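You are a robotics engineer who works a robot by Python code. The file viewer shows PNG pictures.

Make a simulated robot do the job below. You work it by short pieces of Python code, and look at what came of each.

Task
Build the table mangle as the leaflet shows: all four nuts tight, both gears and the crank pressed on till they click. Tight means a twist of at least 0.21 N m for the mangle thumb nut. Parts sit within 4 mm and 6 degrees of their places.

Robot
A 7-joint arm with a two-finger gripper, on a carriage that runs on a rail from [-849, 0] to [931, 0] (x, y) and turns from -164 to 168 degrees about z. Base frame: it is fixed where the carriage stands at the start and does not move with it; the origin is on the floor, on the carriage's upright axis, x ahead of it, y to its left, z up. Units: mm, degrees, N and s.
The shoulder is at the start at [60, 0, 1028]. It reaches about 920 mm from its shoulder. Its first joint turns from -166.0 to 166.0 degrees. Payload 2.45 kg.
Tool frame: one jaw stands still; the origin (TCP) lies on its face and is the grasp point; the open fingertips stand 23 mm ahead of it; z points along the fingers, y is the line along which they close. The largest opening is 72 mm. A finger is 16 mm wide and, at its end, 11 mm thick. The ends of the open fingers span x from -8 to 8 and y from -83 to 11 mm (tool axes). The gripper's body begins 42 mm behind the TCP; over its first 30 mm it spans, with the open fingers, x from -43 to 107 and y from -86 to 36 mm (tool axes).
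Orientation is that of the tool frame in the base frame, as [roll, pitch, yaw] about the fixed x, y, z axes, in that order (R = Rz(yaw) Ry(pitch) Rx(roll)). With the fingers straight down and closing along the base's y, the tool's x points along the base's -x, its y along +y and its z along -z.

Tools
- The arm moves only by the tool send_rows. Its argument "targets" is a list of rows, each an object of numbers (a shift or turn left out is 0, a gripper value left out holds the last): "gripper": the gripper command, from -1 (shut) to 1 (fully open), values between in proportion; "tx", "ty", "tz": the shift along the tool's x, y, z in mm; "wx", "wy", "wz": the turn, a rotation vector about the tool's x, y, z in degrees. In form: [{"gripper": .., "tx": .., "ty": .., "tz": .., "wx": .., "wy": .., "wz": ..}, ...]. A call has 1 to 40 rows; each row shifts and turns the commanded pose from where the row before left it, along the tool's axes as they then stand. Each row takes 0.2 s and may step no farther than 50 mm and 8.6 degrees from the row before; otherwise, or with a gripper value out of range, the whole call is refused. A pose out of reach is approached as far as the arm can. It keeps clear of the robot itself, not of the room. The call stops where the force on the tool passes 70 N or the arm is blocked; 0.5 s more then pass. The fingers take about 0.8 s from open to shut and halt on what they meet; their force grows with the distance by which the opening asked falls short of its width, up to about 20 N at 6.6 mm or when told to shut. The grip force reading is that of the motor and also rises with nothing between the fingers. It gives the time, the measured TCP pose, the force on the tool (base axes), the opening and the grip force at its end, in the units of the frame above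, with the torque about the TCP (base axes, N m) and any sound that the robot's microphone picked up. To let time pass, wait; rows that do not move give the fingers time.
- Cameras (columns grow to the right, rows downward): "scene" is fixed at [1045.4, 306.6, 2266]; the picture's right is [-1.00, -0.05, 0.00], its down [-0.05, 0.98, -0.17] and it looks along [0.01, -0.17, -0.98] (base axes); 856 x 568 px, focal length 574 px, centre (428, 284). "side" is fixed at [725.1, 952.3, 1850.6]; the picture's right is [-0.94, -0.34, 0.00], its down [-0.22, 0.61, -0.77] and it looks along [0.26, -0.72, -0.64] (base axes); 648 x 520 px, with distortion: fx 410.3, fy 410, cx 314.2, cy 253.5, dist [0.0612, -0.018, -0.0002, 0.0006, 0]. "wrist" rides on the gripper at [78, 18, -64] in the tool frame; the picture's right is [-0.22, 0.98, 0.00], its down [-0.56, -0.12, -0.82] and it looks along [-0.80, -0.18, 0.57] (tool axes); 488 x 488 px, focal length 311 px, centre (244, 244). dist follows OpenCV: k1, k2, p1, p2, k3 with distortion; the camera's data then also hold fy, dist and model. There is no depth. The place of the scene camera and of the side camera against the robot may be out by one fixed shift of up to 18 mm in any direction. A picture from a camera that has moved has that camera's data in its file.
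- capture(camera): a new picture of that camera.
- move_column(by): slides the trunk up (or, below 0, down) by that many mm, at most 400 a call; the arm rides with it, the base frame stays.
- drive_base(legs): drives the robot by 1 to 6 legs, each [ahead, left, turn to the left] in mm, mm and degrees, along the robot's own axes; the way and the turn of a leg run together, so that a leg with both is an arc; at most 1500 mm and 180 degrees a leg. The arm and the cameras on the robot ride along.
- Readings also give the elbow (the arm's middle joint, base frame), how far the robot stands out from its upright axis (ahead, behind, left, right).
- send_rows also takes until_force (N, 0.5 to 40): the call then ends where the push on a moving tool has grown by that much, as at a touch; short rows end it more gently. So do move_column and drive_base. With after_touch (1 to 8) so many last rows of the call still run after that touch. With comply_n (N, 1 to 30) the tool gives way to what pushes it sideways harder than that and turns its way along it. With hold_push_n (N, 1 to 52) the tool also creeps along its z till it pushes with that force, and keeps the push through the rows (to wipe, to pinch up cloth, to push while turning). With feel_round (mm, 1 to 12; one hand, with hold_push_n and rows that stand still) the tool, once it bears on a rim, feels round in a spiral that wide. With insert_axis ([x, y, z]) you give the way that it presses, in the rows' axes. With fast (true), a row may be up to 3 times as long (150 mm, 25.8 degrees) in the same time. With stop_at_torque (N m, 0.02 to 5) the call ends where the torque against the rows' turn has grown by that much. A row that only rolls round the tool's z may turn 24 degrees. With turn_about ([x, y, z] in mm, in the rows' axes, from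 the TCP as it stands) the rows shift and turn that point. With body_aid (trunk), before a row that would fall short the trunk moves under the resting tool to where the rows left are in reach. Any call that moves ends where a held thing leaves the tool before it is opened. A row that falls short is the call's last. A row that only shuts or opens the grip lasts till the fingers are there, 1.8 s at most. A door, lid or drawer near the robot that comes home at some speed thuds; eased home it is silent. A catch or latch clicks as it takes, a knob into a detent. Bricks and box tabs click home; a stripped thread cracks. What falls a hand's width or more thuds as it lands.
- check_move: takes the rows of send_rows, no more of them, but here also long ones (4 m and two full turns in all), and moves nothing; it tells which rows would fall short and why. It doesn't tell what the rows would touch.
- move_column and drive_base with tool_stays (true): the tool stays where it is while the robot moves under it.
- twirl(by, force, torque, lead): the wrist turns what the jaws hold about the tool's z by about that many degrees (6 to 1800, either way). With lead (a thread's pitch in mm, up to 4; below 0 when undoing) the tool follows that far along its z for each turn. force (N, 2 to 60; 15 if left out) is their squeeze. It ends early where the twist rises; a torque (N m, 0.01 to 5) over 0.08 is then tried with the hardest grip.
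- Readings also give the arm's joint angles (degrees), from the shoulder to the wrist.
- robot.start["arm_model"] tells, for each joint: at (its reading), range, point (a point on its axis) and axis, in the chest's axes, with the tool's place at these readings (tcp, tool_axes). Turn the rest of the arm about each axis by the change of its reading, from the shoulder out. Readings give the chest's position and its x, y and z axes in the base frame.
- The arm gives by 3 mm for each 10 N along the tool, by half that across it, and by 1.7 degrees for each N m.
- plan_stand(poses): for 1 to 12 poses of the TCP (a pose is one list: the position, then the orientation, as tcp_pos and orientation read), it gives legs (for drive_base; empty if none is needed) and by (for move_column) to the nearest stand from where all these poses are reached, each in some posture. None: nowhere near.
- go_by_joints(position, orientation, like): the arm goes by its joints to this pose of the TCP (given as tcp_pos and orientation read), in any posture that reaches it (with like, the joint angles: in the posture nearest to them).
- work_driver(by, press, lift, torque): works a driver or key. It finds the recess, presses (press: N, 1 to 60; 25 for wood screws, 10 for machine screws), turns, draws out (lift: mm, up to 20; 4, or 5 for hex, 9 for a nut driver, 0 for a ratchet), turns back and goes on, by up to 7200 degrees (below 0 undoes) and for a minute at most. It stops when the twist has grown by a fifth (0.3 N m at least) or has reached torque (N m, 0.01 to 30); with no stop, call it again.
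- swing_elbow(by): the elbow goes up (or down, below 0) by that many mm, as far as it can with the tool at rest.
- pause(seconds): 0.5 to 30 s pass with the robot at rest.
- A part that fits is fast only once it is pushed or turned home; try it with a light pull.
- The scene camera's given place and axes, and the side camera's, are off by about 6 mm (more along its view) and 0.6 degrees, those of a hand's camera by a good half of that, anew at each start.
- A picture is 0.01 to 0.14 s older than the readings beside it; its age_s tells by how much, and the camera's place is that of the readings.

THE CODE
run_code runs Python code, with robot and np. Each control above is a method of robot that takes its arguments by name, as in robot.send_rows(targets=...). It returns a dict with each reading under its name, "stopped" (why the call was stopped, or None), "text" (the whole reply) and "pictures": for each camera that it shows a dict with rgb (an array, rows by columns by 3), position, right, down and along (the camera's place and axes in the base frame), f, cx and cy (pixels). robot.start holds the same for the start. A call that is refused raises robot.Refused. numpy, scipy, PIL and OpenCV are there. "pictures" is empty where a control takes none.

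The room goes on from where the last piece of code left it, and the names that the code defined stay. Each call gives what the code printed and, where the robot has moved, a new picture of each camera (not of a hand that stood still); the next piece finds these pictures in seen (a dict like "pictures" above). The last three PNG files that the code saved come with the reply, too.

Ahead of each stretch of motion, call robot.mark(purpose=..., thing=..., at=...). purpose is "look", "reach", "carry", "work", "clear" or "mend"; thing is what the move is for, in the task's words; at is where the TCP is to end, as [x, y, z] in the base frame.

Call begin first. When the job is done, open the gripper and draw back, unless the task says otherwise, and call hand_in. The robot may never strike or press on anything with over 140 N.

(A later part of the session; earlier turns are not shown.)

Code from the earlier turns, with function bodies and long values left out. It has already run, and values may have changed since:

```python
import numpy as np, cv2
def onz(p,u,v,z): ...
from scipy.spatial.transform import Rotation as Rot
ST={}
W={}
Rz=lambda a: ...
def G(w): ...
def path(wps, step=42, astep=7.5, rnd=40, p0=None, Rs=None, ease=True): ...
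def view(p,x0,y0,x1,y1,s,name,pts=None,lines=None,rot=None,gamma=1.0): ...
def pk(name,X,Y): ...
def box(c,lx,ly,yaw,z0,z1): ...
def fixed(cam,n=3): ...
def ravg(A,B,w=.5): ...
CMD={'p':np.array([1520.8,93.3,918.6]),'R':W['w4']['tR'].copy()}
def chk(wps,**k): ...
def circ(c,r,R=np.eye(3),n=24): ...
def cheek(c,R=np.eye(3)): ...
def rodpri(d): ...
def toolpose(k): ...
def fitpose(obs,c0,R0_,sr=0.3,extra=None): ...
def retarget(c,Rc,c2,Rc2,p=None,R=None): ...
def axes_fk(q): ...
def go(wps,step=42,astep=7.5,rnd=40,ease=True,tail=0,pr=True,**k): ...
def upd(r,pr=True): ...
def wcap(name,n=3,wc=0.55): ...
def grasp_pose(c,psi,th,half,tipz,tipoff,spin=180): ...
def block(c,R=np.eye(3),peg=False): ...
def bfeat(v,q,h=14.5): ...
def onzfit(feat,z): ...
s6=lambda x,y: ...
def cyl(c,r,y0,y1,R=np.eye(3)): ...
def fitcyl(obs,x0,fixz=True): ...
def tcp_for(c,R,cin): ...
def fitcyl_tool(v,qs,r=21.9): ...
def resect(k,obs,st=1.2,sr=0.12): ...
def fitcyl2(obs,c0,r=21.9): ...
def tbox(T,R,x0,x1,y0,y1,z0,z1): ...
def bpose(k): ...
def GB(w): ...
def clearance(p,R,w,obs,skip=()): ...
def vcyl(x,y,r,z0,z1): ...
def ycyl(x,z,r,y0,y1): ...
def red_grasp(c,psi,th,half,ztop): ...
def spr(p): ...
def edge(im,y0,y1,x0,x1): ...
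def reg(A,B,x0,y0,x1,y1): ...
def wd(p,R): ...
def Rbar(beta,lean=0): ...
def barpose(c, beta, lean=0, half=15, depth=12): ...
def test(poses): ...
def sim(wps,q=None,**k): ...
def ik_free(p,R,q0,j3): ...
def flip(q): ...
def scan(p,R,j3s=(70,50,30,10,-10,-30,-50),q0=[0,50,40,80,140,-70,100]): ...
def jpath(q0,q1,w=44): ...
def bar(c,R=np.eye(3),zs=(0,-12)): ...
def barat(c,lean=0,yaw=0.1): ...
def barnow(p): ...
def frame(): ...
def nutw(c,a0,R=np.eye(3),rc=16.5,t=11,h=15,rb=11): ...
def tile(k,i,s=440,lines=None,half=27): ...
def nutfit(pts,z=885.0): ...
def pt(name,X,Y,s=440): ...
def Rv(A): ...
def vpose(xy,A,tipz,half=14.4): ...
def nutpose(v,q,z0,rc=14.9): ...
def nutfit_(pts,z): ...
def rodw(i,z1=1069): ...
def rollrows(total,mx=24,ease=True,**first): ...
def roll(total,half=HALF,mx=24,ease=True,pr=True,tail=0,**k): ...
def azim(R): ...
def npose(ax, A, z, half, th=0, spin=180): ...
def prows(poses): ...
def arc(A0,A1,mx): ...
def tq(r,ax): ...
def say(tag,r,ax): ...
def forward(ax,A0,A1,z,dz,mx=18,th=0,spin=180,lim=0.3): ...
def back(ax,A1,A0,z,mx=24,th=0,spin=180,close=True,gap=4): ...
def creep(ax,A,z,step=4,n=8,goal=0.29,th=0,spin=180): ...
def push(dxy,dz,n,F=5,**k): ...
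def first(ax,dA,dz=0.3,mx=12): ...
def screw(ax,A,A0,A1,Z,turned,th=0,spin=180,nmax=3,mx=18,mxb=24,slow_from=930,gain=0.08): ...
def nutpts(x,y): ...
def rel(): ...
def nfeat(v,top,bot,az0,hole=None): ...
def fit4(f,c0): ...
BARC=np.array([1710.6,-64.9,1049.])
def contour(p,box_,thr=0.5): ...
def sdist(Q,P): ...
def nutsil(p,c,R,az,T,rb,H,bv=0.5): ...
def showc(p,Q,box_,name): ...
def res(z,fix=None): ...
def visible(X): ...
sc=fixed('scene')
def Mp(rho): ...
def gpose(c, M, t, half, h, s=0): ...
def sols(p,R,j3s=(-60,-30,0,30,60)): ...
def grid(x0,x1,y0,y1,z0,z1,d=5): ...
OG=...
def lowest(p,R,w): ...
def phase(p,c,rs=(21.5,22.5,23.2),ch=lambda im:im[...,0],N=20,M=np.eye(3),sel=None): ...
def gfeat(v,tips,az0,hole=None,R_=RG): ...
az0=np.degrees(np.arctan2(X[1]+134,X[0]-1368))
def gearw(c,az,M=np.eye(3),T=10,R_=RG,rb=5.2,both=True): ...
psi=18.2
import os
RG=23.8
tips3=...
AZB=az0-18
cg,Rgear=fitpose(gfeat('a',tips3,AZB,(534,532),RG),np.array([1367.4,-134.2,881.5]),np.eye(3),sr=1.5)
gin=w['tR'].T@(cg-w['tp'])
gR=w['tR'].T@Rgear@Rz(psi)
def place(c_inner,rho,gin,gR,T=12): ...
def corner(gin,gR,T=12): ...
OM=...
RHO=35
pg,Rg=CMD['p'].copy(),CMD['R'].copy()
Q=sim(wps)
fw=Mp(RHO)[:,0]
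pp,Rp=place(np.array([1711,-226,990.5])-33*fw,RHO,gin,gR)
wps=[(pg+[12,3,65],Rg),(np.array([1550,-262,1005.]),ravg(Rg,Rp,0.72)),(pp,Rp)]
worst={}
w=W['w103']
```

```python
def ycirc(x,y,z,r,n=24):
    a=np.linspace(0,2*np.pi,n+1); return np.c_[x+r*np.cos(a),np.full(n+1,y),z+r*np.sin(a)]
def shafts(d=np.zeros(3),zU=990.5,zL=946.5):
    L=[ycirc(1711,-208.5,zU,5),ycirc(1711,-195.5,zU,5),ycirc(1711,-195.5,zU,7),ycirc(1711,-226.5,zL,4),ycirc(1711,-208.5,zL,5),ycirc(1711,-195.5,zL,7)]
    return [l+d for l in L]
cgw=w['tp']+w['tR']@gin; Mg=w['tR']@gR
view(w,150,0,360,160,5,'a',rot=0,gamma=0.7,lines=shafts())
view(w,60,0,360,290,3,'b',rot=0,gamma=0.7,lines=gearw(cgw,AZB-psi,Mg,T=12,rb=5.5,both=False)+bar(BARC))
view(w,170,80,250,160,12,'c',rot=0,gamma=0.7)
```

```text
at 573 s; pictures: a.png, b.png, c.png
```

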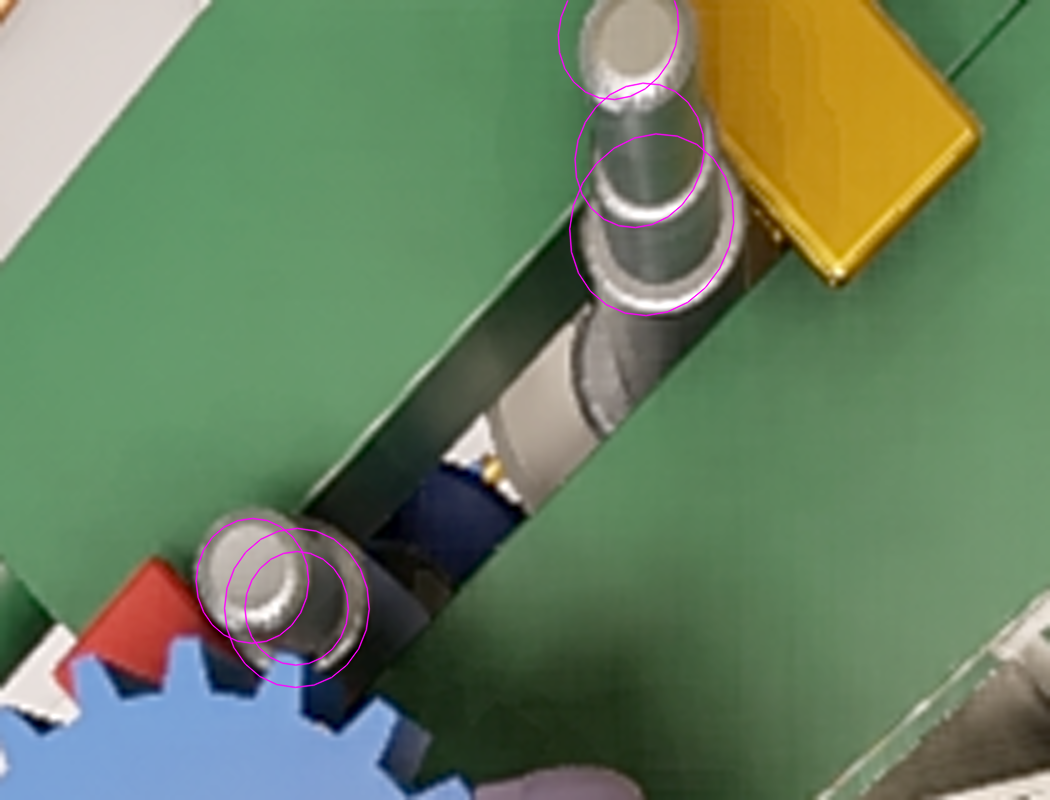

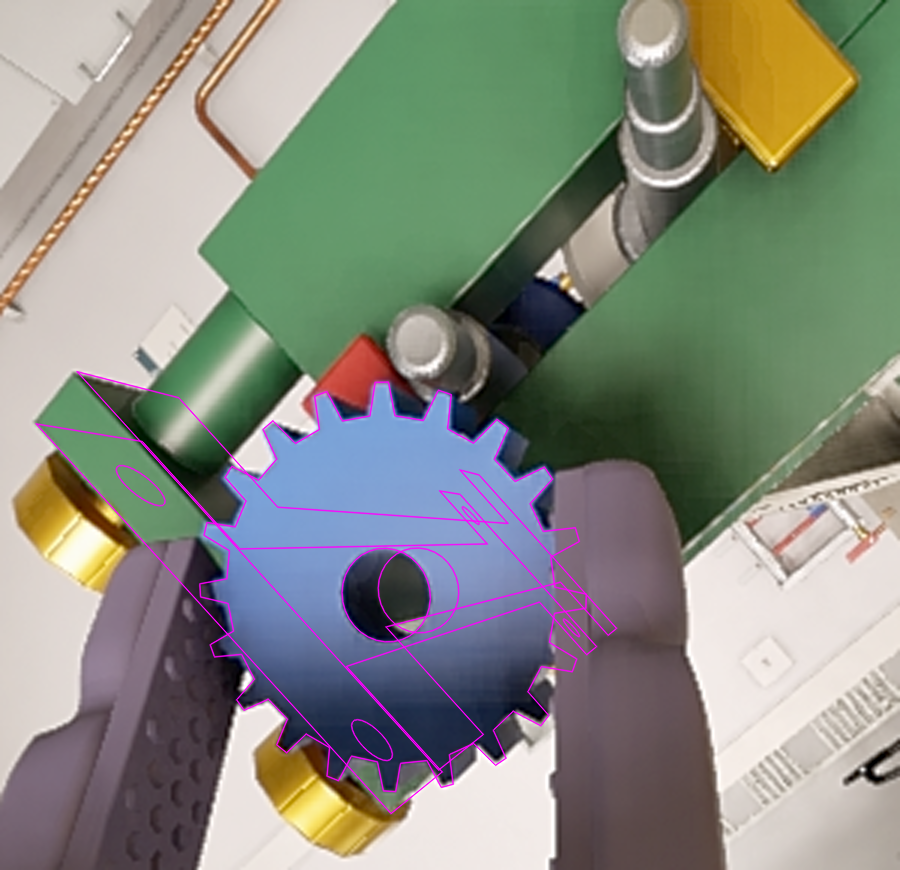

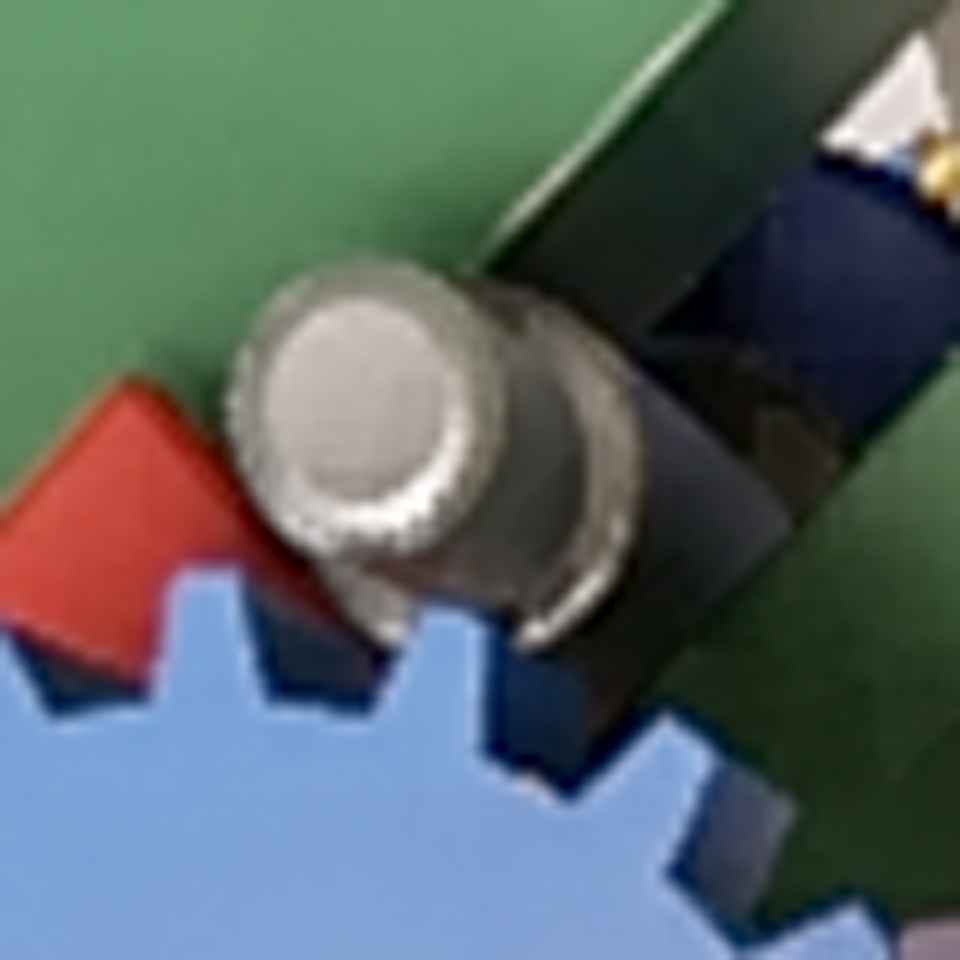

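```python
def ony(p,u,v,y):
    d=np.array(p['along'])+np.array(p['right'])*(u-p['cx'])/p['f']+np.array(p['down'])*(v-p['cy'])/p['f']
    return np.array(p['position'])+d*(y-p['position'][1])/d[1]
tU=ony(*pk('c',358,402),-208.5); tU2=ony(*pk('c',366,410),-207); tL=ony(*pk('a',636,38),-226.5); print(tU,tU2,tL)
print('collar',ony(*pk('a',660,226),-195.5),ony(*pk('a',653,155),-208.5))
off=CMD['p']-w['tp']
SU=0.5*(tU+tU2)
p1,R1=place((SU[0],-212.0,SU[2]),RHO,gin,gR)
dR=CMD['R']@w['tR'].T; print(np.degrees(Rot.from_matrix(dR).as_rotvec()).round(2),off)
robot.mark(purpose='carry',thing='blue gear',at=np.round(p1+[0,16,0],1).tolist())
r=go([(p1+off+[0,-6,0]-3*fw,dR@R1),(p1+off,dR@R1)],tail=2,rnd=8,step=25)
wcap('w104',n=4); w=W['w104']
cgw=w['tp']+w['tR']@gin; Mg=w['tR']@gR; print('inner',cgw-12*Mg[:,2],Mg[:,2].round(3).tolist())
view(w,150,50,380,250,4,'a',rot=0,gamma=0.6,lines=shafts(np.array([SU[0]-1711,0,0]),SU[2],tL[2]))
view(w,165,175,215,225,18,'b',rot=0,gamma=0.6)
```

```text
[1712.  -208.5  989.9] [1712.1 -207.   990. ] [1709.8 -226.5  945.9]
collar [1710.4 -195.5  946. ] [1710.3 -208.5  945.7]
[-0.3  0.2 -0.2] [-0.1 -0.6 -0.3]
t 573.7 p [1691.4, -234.7, 977.7] o [-114.6, 24.3, -50.7] F [-0.3, 0.1, -0.1] T [-0.01, -0.01, 0.01] w 41.6 gf 19.9 q [33.3, 74.1, 5.9, 47.4, -87.4, -82.0, 23.4] ['mean force: [-0.19, 0.04, -0.34]']
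  cmd [1690.8 -236.7  978.2] reading-cmd [0.56, 1.98, -0.54] [0.28, -0.36, 0.17]
w104 cam-cmd [0.96, 1.6, 0.34] read-cmd [0.56, 1.98, -0.54]
inner [1712.3 -211.8  989.6] [0.0, -1.0, 0.001]
at 574 s; pictures: scene, wrist, side, a.png, b.png
```

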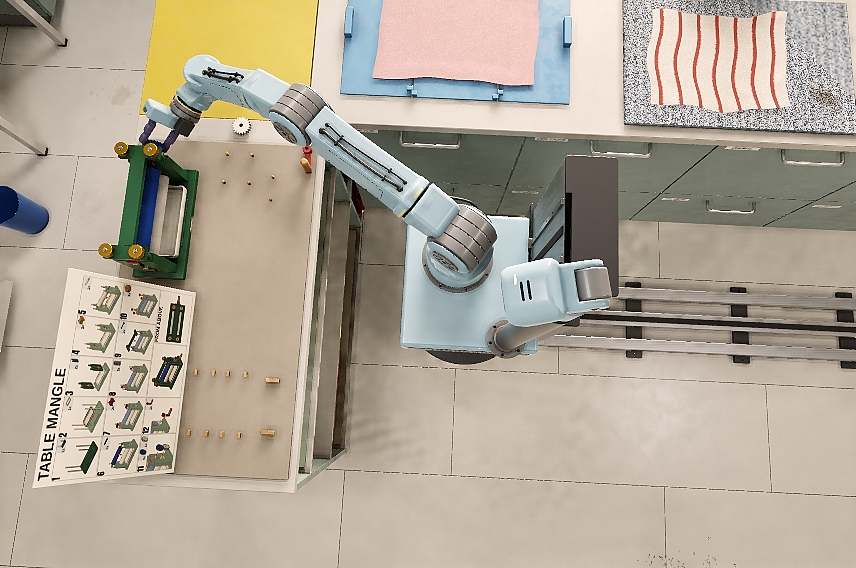

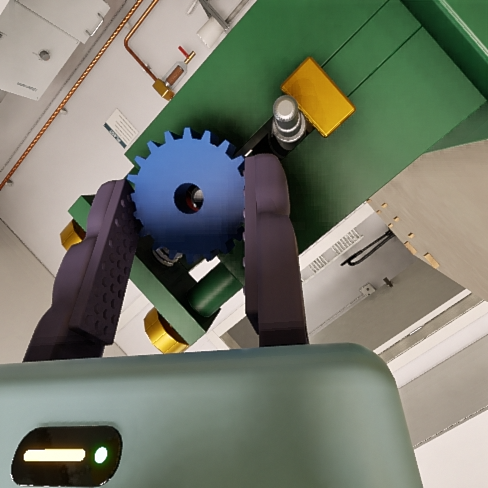

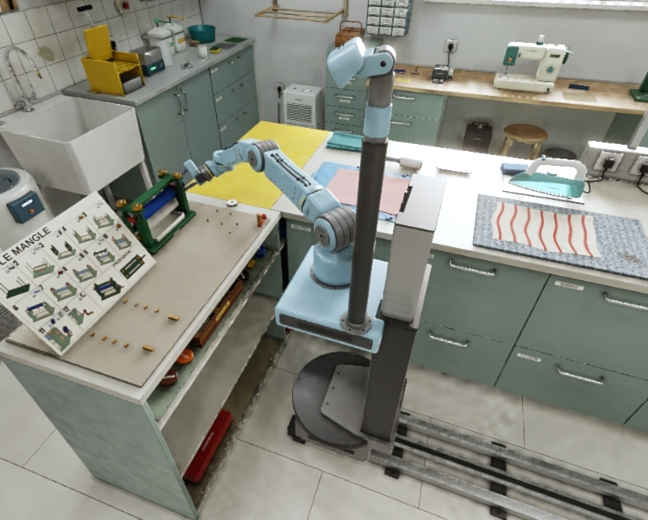

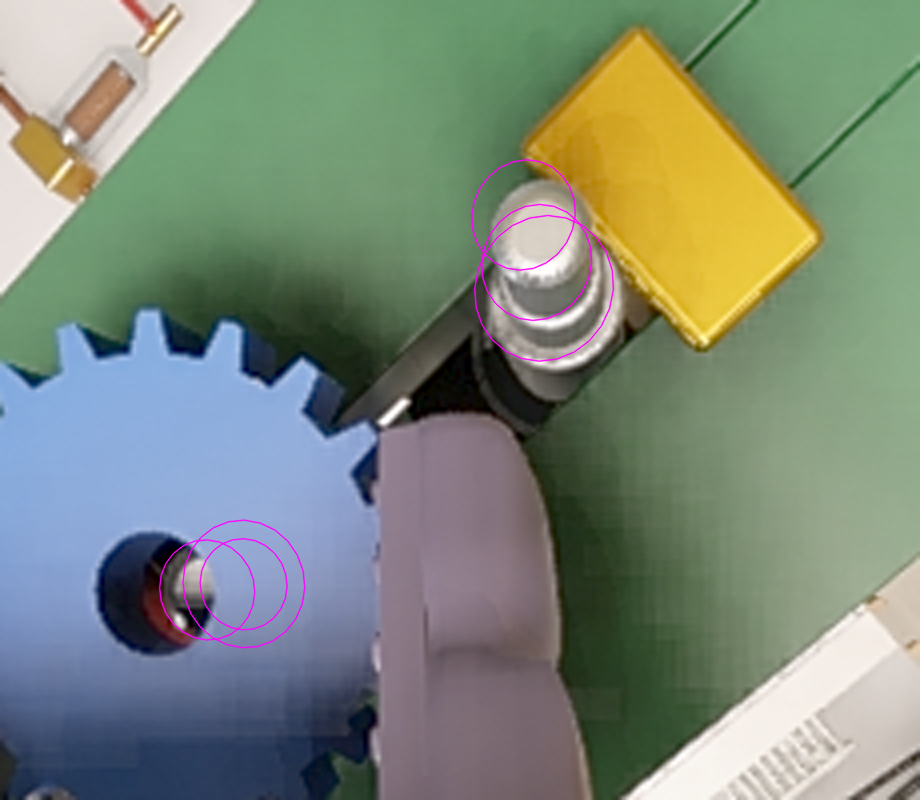

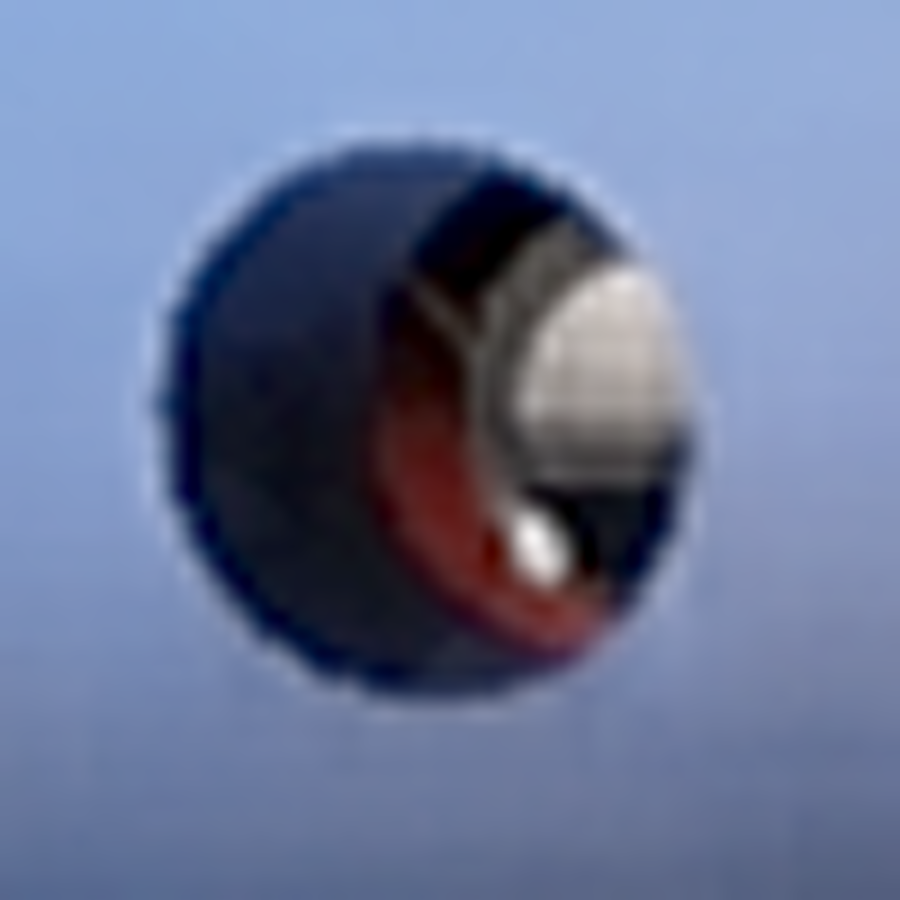

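```python
view(w,150,50,380,250,4,'a',rot=0,gamma=0.6); os.remove('a.png')
tL2=ony(*pk('a',540,230),-226.5); print('lower tip',tL2)
p1,R1=CMD['p'].copy(),CMD['R'].copy()
robot.mark(purpose='work',thing='blue gear',at=np.round(p1+[0,17,0],1).tolist())
r=go([(p1+[0,21,0],R1)],until_force=12,step=1.8,ease=False)
print(r['text'])
wcap('w105',n=4); w=W['w105']
cgw=w['tp']+w['tR']@gin; Mg=w['tR']@gR; print('inner',cgw-12*Mg[:,2])
view(w,110,60,380,290,4,'a',rot=0,gamma=0.6,lines=gearw(cgw,AZB-psi,Mg,T=12,rb=5.5,both=False))
view(w,165,175,215,225,18,'b',rot=0,gamma=0.6)
```

```text
lower tip [1710.3 -226.5  945.7]
t 576.5 p [1690.6, -218.9, 977.8] o [-114.6, 24.0, -50.7] F [-0.5, -5.7, -0.7] T [-0.05, -0.02, 0.02] w 41.6 gf 19.2 q [32.1, 72.0, 5.8, 52.4, -86.5, -79.4, 19.8] ['heard: snap']
  cmd [1690.8 -215.7  978.2] reading-cmd [-0.24, -3.22, -0.44] [0.05, -0.55, 0.17]
clock: 576.5
tcp_pos: [1690.6, -218.9, 977.8]
orientation: [-114.6, 24.0, -50.7]
contact_force: [-0.5, -5.7, -0.7]
ft_torque: [-0.05, -0.02, 0.02]
width: 41.6
gripper_force: 19.2
joint angles: [32.1, 72.0, 5.8, 52.4, -86.5, -79.4, 19.8]
elbow: [1326.7, -210.7, 1197.7]
joints allow a turn about the tool's z of: [150.0, -190.0]
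trunk travel left (down, up): [-591.0, -1.0]
robot x, y, heading: [932.1, 0.8, -0.3]
stands out: [811.0, 1989.0, 231.0, 406.0]
chest position: [928.1, -0.7, 1109.0]
chest axes: [[1.0, -0.0063, 0.0], [0.0063, 1.0, 0.0004], [0.0, -0.0004, 1.0]]
heard: snap
w105 cam-cmd [0.97, -3.2, 1.42] read-cmd [-0.24, -3.22, -0.44]
inner [1712.  -193.   989.8]
at 577 s; pictures: scene, wrist, side, a.png, b.png
```

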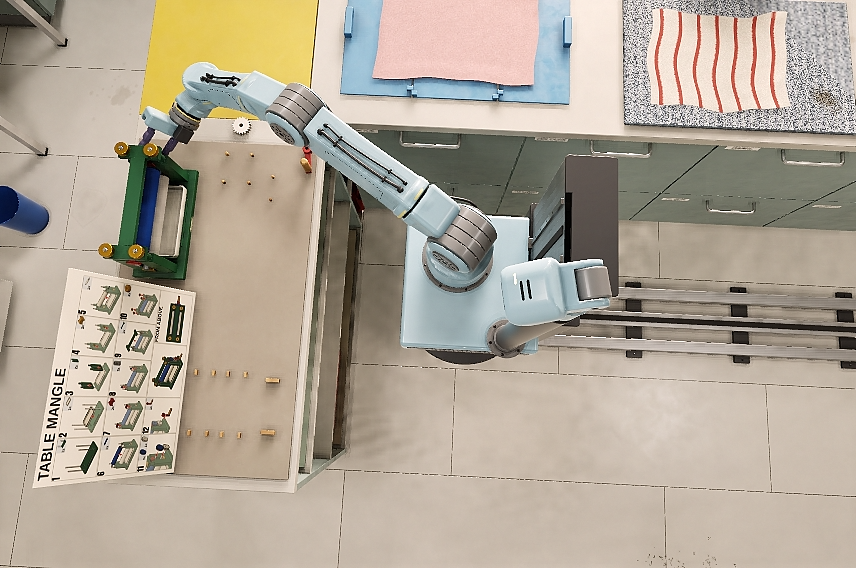

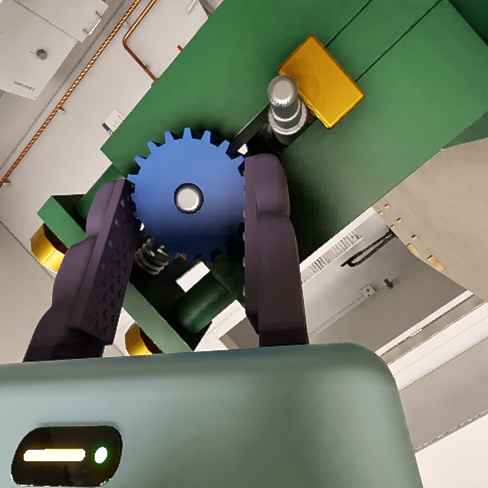

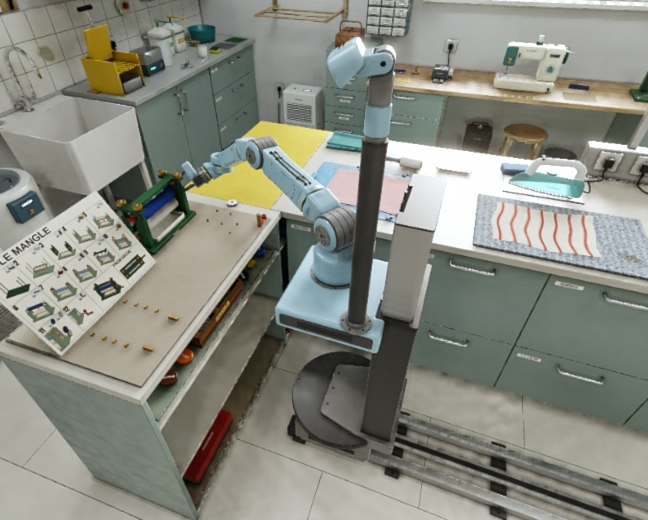

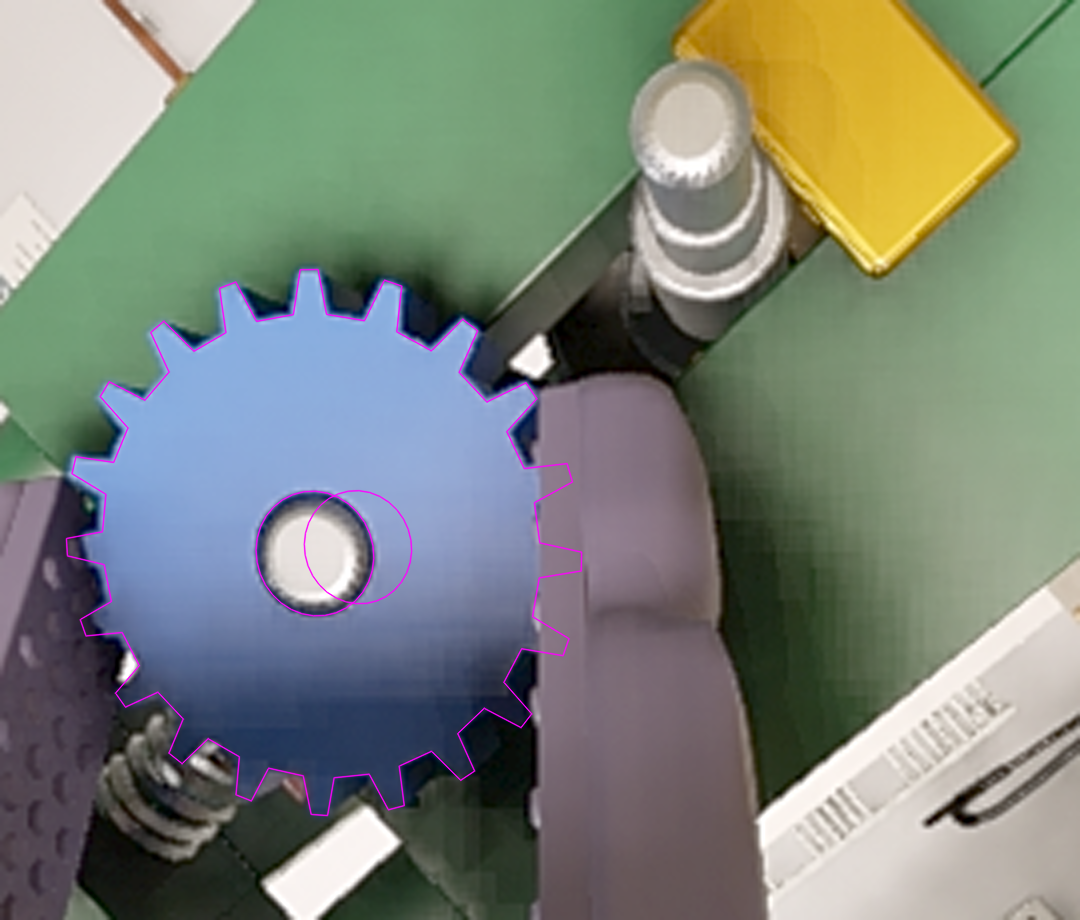

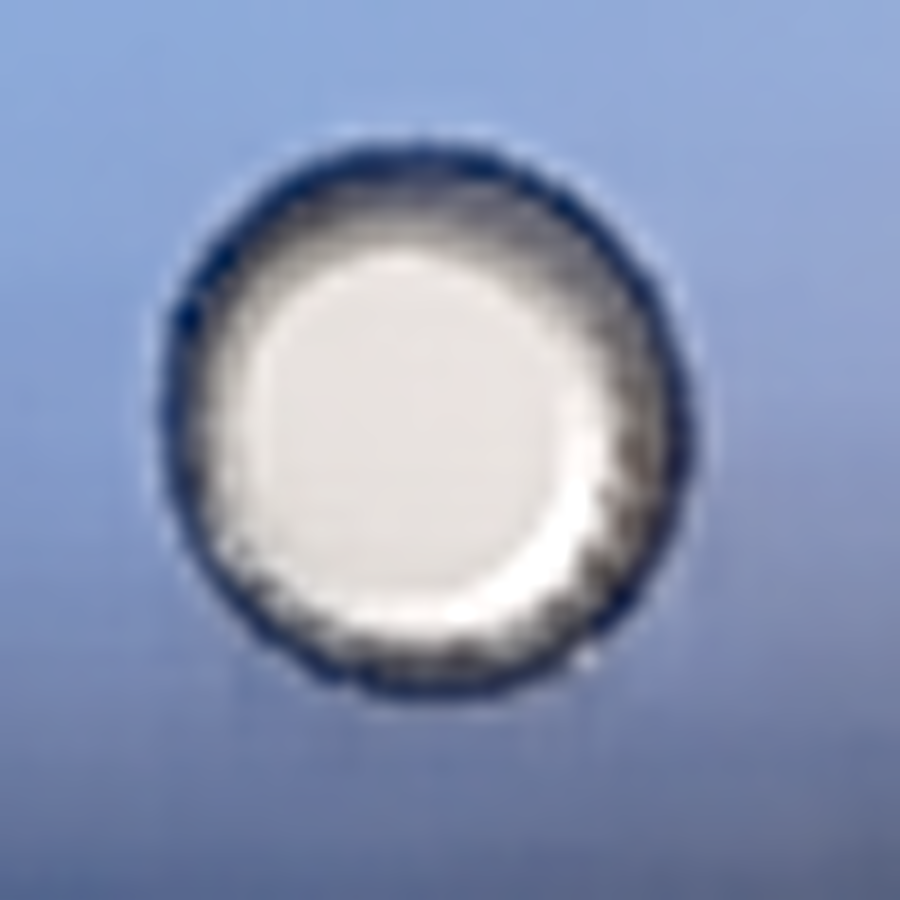

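```python
sc2=fixed('scene')
def shift(a,b,bx):
    x0,y0,x1,y1=bx; A_=np.asarray(a['rgb']).astype(np.float32)[y0:y1,x0:x1].mean(2); B_=np.asarray(b['rgb']).astype(np.float32)[y0:y1,x0:x1].mean(2)
    Wm=np.eye(2,3,dtype=np.float32); cv2.findTransformECC(A_,B_,Wm,cv2.MOTION_TRANSLATION,(3,100,1e-5),None,3); return Wm[:,2].round(2).tolist()
print('px shift',shift(sc,sc2,(128,262,195,285)),shift(sc,sc2,(108,138,132,160)),'ref',shift(sc,sc2,(185,360,285,445)))
p1,R1=CMD['p'].copy(),CMD['R'].copy()
robot.mark(purpose='work',thing='blue gear',at=np.round(p1+[0,-5,0],1).tolist())
r=go([(p1+[0,-6.5,0],R1)],step=1.6,ease=False,tail=2)
wcap('w106',n=4); w=W['w106']
view(w,165,175,215,225,18,'b',rot=0,gamma=0.6)
```

```text
px shift [-0.05000000074505806, 0.05000000074505806] [0.009999999776482582, 0.009999999776482582] ref [-0.019999999552965164, -0.019999999552965164]
t 578.0 p [1690.9, -219.1, 977.8] o [-114.8, 24.0, -50.4] F [-2.7, 5.1, 0.6] T [-0.15, -0.04, 0.08] w 41.6 gf 19.3 q [32.1, 72.4, 5.8, 51.5, -86.7, -80.1, 20.4] ['mean force: [-1.96, 5.1, 0.41]']
  cmd [1690.8 -222.2  978.2] reading-cmd [0.06, 3.08, -0.44] [-0.07, -0.41, 0.55]
w106 cam-cmd [0.58, 4.26, 1.34] read-cmd [0.06, 3.08, -0.44]
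at 578 s; pictures: scene, wrist, side, b.png
```

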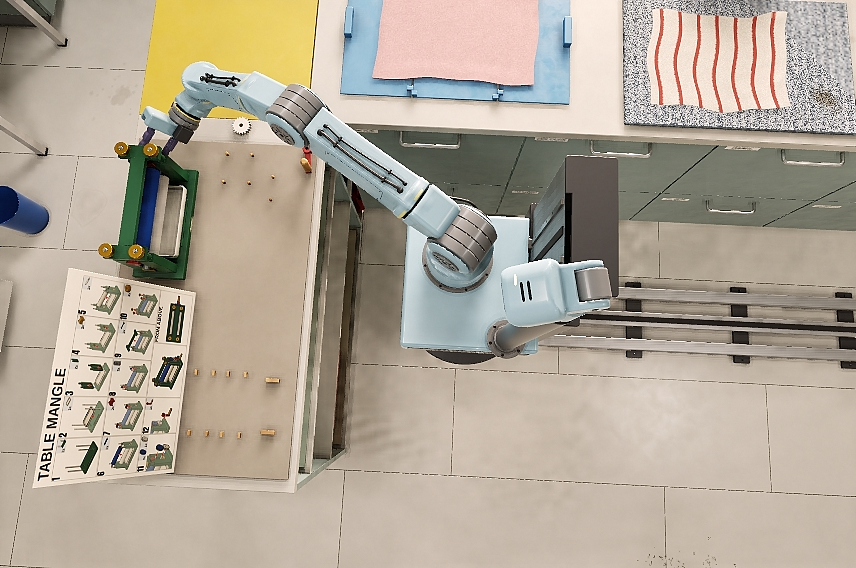

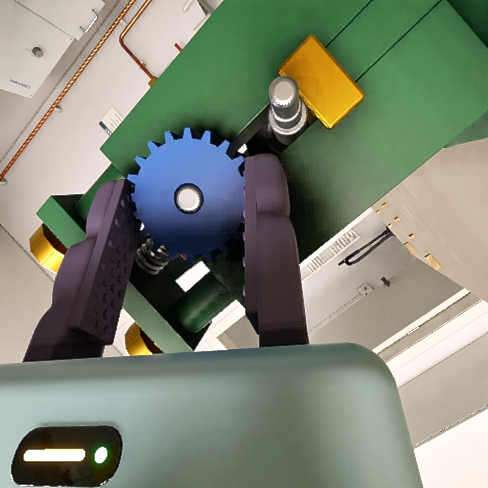

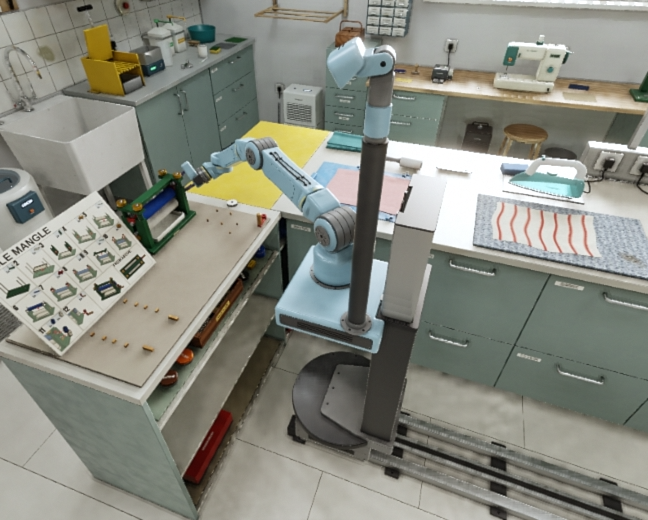

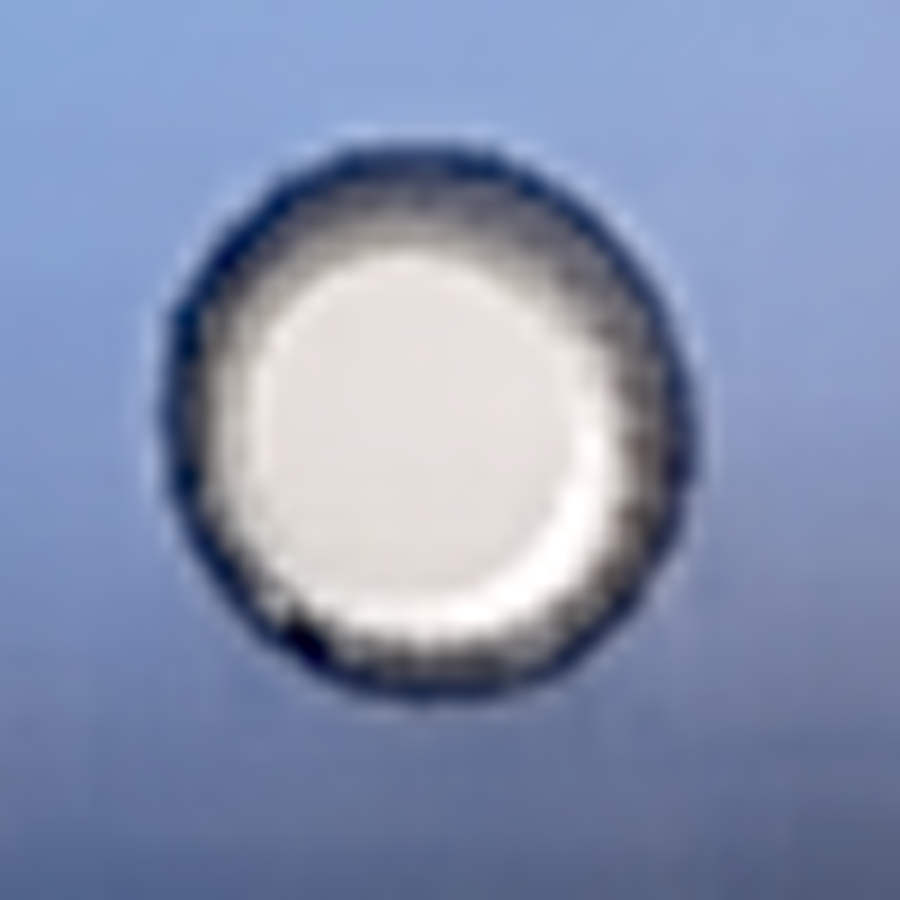

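```python
BLUE_AZ=None
Mg=w['tR']@gR; a=np.radians(AZB-psi); v=Mg@[np.cos(a),np.sin(a),0]; BLUE_AZ=np.degrees(np.arctan2(v[2],v[0]))%18; print('blue tooth angle in x-z',BLUE_AZ)
view(W['w16'],340,180,460,290,8,'c')
view(W['w15'],310,90,430,200,8,'d')
tw=[(155,375),(183,283),(252,208),(345,150),(457,127),(570,135),(678,180),(762,245),(822,328),(850,420),(847,508),(808,590),(742,657),(660,710),(560,732),(458,727),(357,697),(265,638),(192,560),(155,468)][::-1]
X=onz(*pk('c',*tw[0]),875); azw=np.degrees(np.arctan2(X[1]+336.3,X[0]-1557.3)); print(azw)
cw=fit4(gfeat('c',tw,azw,(512,442),RG),np.array([1557.3,-336.3,875])); print(cw, W['w16']['position'],W['w15']['position'])
for z in (863,866,869): print(z,onz(*pk('c',130,0),z),onz(*pk('c',372,880),z),onz(*pk('c',100,0),z))
```

```text
blue tooth angle in x-z 10.196488952518294
-96.3630963484331
res [-0.1, -0.2, -0.3, -0.2, 0.2, -0.2, 0.4, 0.1, 0.2, -0.0, -0.3, 0.1, -0.2, 0.3, -0.5, -0.4, -0.1, -0.2, 0.3, -0.1, 0.1, 0.3, 0.1, 0.1, 0.0, 0.0, 0.3, 0.0, -0.1, -0.5, 0.1, -0.2, -0.2, -0.1, -0.0, 0.6, -0.3, 0.4, 0.4, 0.4, 0.0, -0.1] rot [ 3.2 -0.1  0.2]
[1558.  -336.9  869.7] [1495.1 -282.6 1057.1] [1426.2 -285.7 1063.9]
863 [1524.2 -356.5  863. ] [1595.4 -356.6  863. ] [1524.  -358.4  863. ]
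866 [1523.7 -355.3  866. ] [1593.8 -355.5  866. ] [1523.6 -357.2  866. ]
869 [1523.3 -354.2  869. ] [1592.3 -354.3  869. ] [1523.1 -356.   869. ]
at 578 s; pictures: c.png, d.png
```

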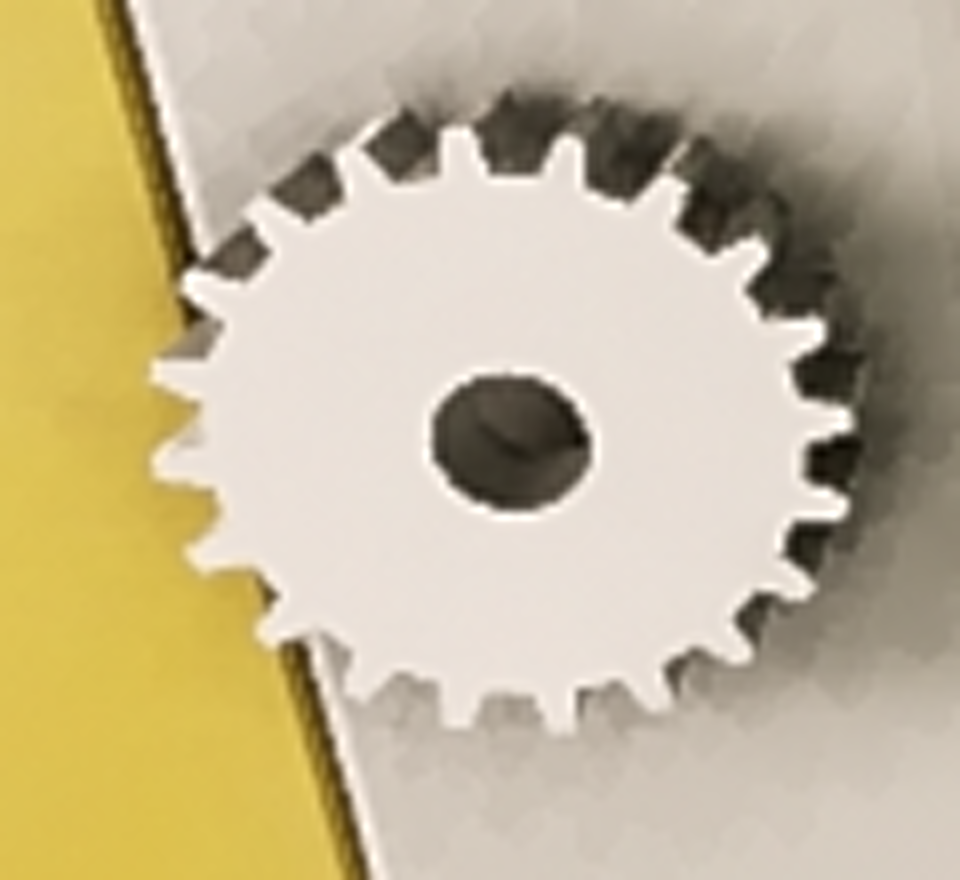

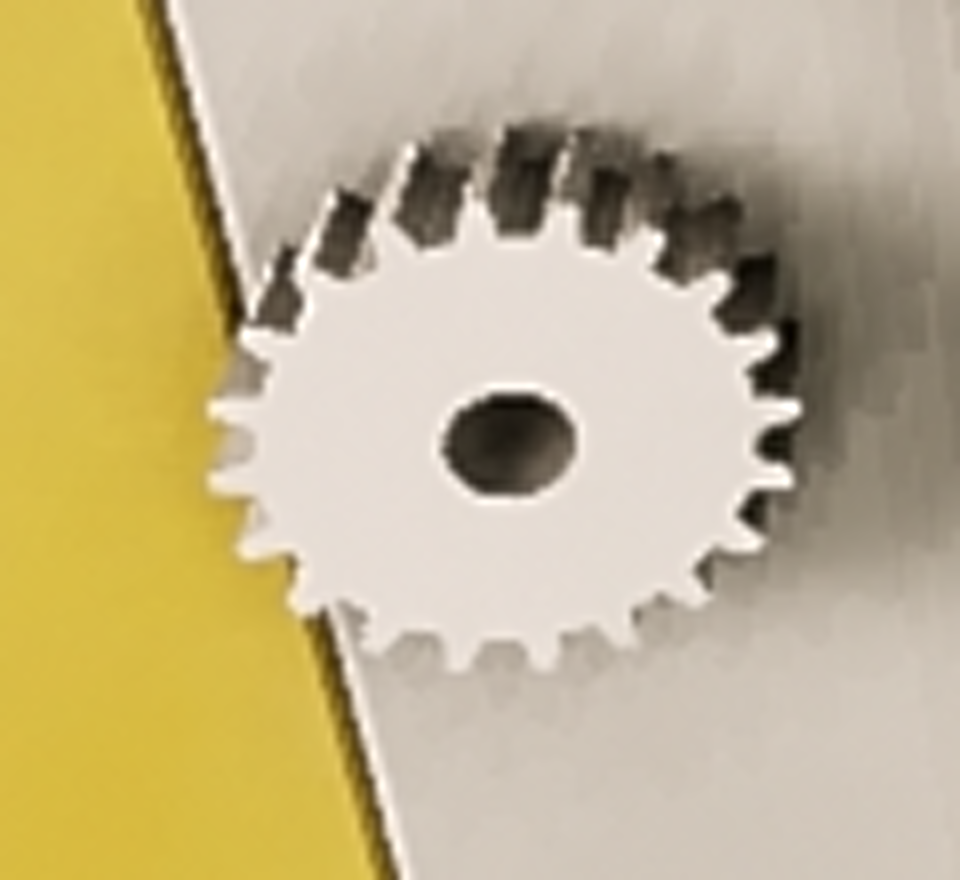

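```python
OM['blue']=np.concatenate([ycirc(1712,y,990,r_,n=72) for y in np.arange(-207.5,-195,1.5) for r_ in (23.8,)]+[ycirc(1712,-207.5,990,r_,n=48) for r_ in(21,18,15,11,7)])
for t in (45,48):
    for rho in (50,55,60,65):
        p,R=gpose((1710.4,-195.5,946),Mp(rho),t,20.8,2.5); pa,_=gpose((1710.4,-230,946),Mp(rho),t,20.8,2.5); pb,_=gpose((1710.4,-210,946),Mp(rho),t,20.8,2.5)
        print(t,rho,'wd',wd(pa,R),wd(pb,R),wd(p,R),clearance(p,R,41.6,{k:OM[k] for k in('blue','base','cheek','pins')}),clearance(p+3*R[:,1],R,51,{k:OM[k] for k in('blue',)}),lowest(p,R,42))
q=np.array(ST['r']['joint angles'])
for psi_ in (30,45,55):
    p,R=gpose((1557.6,-336.6,862.5),Rz(psi_),47,27.5,2.5); print(psi_,wd(p,R),lowest(p,R,56),sols(p,R,(0,)).tolist(),clearance(p,R,56,{k:OG[k] for k in('crank','pins')}))
```

```text
45 50 wd 728.9 718.6 711.4 {'blue': ('mov', 0.0), 'base': ('fix', 29.4), 'cheek': ('fix', 3.0), 'pins': ('body', 77.0)} {'blue': ('mov', 0.0)} 885.5
45 55 wd 735.4 725.2 718.0 {'blue': ('mov', 1.3), 'base': ('fix', 31.1), 'cheek': ('fix', 3.6), 'pins': ('body', 79.9)} {'blue': ('mov', 1.4)} 887.9
45 60 wd 742.8 732.6 725.5 {'blue': ('mov', 2.8), 'base': ('fix', 33.1), 'cheek': ('fix', 4.4), 'pins': ('body', 82.9)} {'blue': ('mov', 3.1)} 890.9
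45 65 wd 750.8 740.8 733.8 {'blue': ('mov', 4.2), 'base': ('fix', 35.3), 'cheek': ('fix', 5.2), 'pins': ('body', 86.4)} {'blue': ('mov', 4.8)} 894.2
48 50 wd 720.3 710.1 702.9 {'blue': ('mov', 0.0), 'base': ('fix', 29.9), 'cheek': ('fix', 3.0), 'pins': ('body', 77.0)} {'blue': ('mov', 0.0)} 890.8
48 55 wd 727.3 717.2 710.1 {'blue': ('mov', 0.5), 'base': ('fix', 31.7), 'cheek': ('fix', 3.6), 'pins': ('body', 80.1)} {'blue': ('mov', 0.6)} 893.7
48 60 wd 735.2 725.2 718.2 {'blue': ('mov', 2.0), 'base': ('fix', 33.7), 'cheek': ('fix', 4.4), 'pins': ('body', 83.5)} {'blue': ('mov', 2.2)} 896.9
48 65 wd 743.9 734.0 727.1 {'blue': ('mov', 3.3), 'base': ('fix', 36.0), 'cheek': ('fix', 5.2), 'pins': ('body', 87.5)} {'blue': ('mov', 3.9)} 900.6
30 637.1 865.0 [[43, 67, 0, 72, 52, 57, 40], [43, 67, 0, 72, -97, -57, -109]] {'crank': ('body', 90.5), 'pins': ('mov', 41.5)}
45 675.1 865.0 [[43, 73, 0, 58, 35, 73, 38], [43, 73, 0, 58, -104, -73, -101]] {'crank': ('body', 103.5), 'pins': ('mov', 40.9)}
55 699.7 865.0 [[42, 77, 0, 47, 25, 86, 34], [42, 77, 0, 47, -106, -86, -96]] {'crank': ('body', 112.4), 'pins': ('mov', 43.9)}
at 578 s; pictures: none, as the robot has not moved
```

```python
TW=47; psw=46
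p1,R1=CMD['p']+[0,3,0],CMD['R'].copy()
pa=p1+3.5*R1[:,1]; pb=pa-42*R1[:,2]
ph,Rh=gpose((1557.6,-336.6,862.5+30),Rz(psw),TW,28,2.5)
wps=[(pb,R1,56),(np.array([1600,-320,985.]),ravg(R1,Rh,0.55),56),(ph+[0,0,25],Rh,56),(ph,Rh,56)]
old=(CMD['p'].copy(),CMD['R'].copy()); CMD['p']=pa.copy()
Q=sim(wps); print(Q[::2].round().astype(int)); worst={}
for a,b,_ in path(wps,p0=CMD['p'],Rs=CMD['R'])[0]:
    for k,v in clearance(a,b,56,OM).items(): worst[k]=min(worst.get(k,1e9),v[1])
    worst['low']=min(worst.get('low',1e9),lowest(a,b,56))
print(worst,clearance(pa,R1,56,OM)); CMD['p']=old[0]
if min(worst.values())>2 and Q[:,7].max()<1:
    robot.mark(purpose='clear',thing='blue gear',at=np.round(pb,1).tolist())
    rows,p,R=prows([(p1,R1),{'gripper':G(56)},(pa,R1)])
    r=robot.send_rows(targets=rows); upd(r); CMD['p'],CMD['R']=p,R
    robot.mark(purpose='reach',thing='white gear',at=np.round(ph,1).tolist())
    r=go(wps,tail=1)
    wcap('w107',n=4); w=W['w107']
    view(w,120,100,290,280,6,'a',rot=0,gamma=1.3)
```

```text
[[ 34  71   6  54 -87 -81  20   0]
 [ 36  70   5  54 -88 -85  13   0]
 [ 37  70   4  53 -90 -88   2   0]
 [ 38  69   3  53 -92 -90 -10   0]
 [ 39  69   1  53 -94 -90 -23   0]
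 [ 39  68   0  54 -96 -90 -37   0]
 [ 40  68  -2  55 -97 -88 -53   0]
 [ 40  68  -3  56 -98 -86 -69   0]
 [ 40  68  -4  58 -99 -82 -86   0]
 [ 41  69  -5  59 -99 -79 -98   0]]
{'shaftL': 22.6, 'cheek': 17.0, 'base': 75.0, 'pins': 46.8, 'blue': 5.8, 'low': np.float64(895.0)} {'shaftL': ('fix', 7.9), 'cheek': ('mov', 5.1), 'base': ('fix', 65.7), 'pins': ('body', 95.2), 'blue': ('fix', 0.9)}
t 579.3 p [1690.2, -218.6, 975.5] o [-114.8, 23.9, -50.8] F [0.0, 0.0, -0.3] T [-0.01, 0.0, 0.0] w 55.9 gf 0.1 q [32.2, 72.1, 5.7, 52.7, -86.3, -79.3, 19.2] []
t 583.7 p [1570.3, -364.6, 916.2] o [-179.9, -47.3, 46.0] F [0.6, 0.4, -0.3] T [-0.02, 0.0, 0.0] w 55.9 gf 0.0 q [41.0, 70.1, -4.2, 58.5, -99.5, -78.6, -99.0] []
  cmd [1569.8 -364.2  916.5] reading-cmd [0.45, -0.37, -0.34] [0.26, -0.16, 0.07]
w107 cam-cmd [0.37, 1.17, 0.3] read-cmd [0.45, -0.37, -0.34]
at 584 s; pictures: scene, wrist, side, a.png
```

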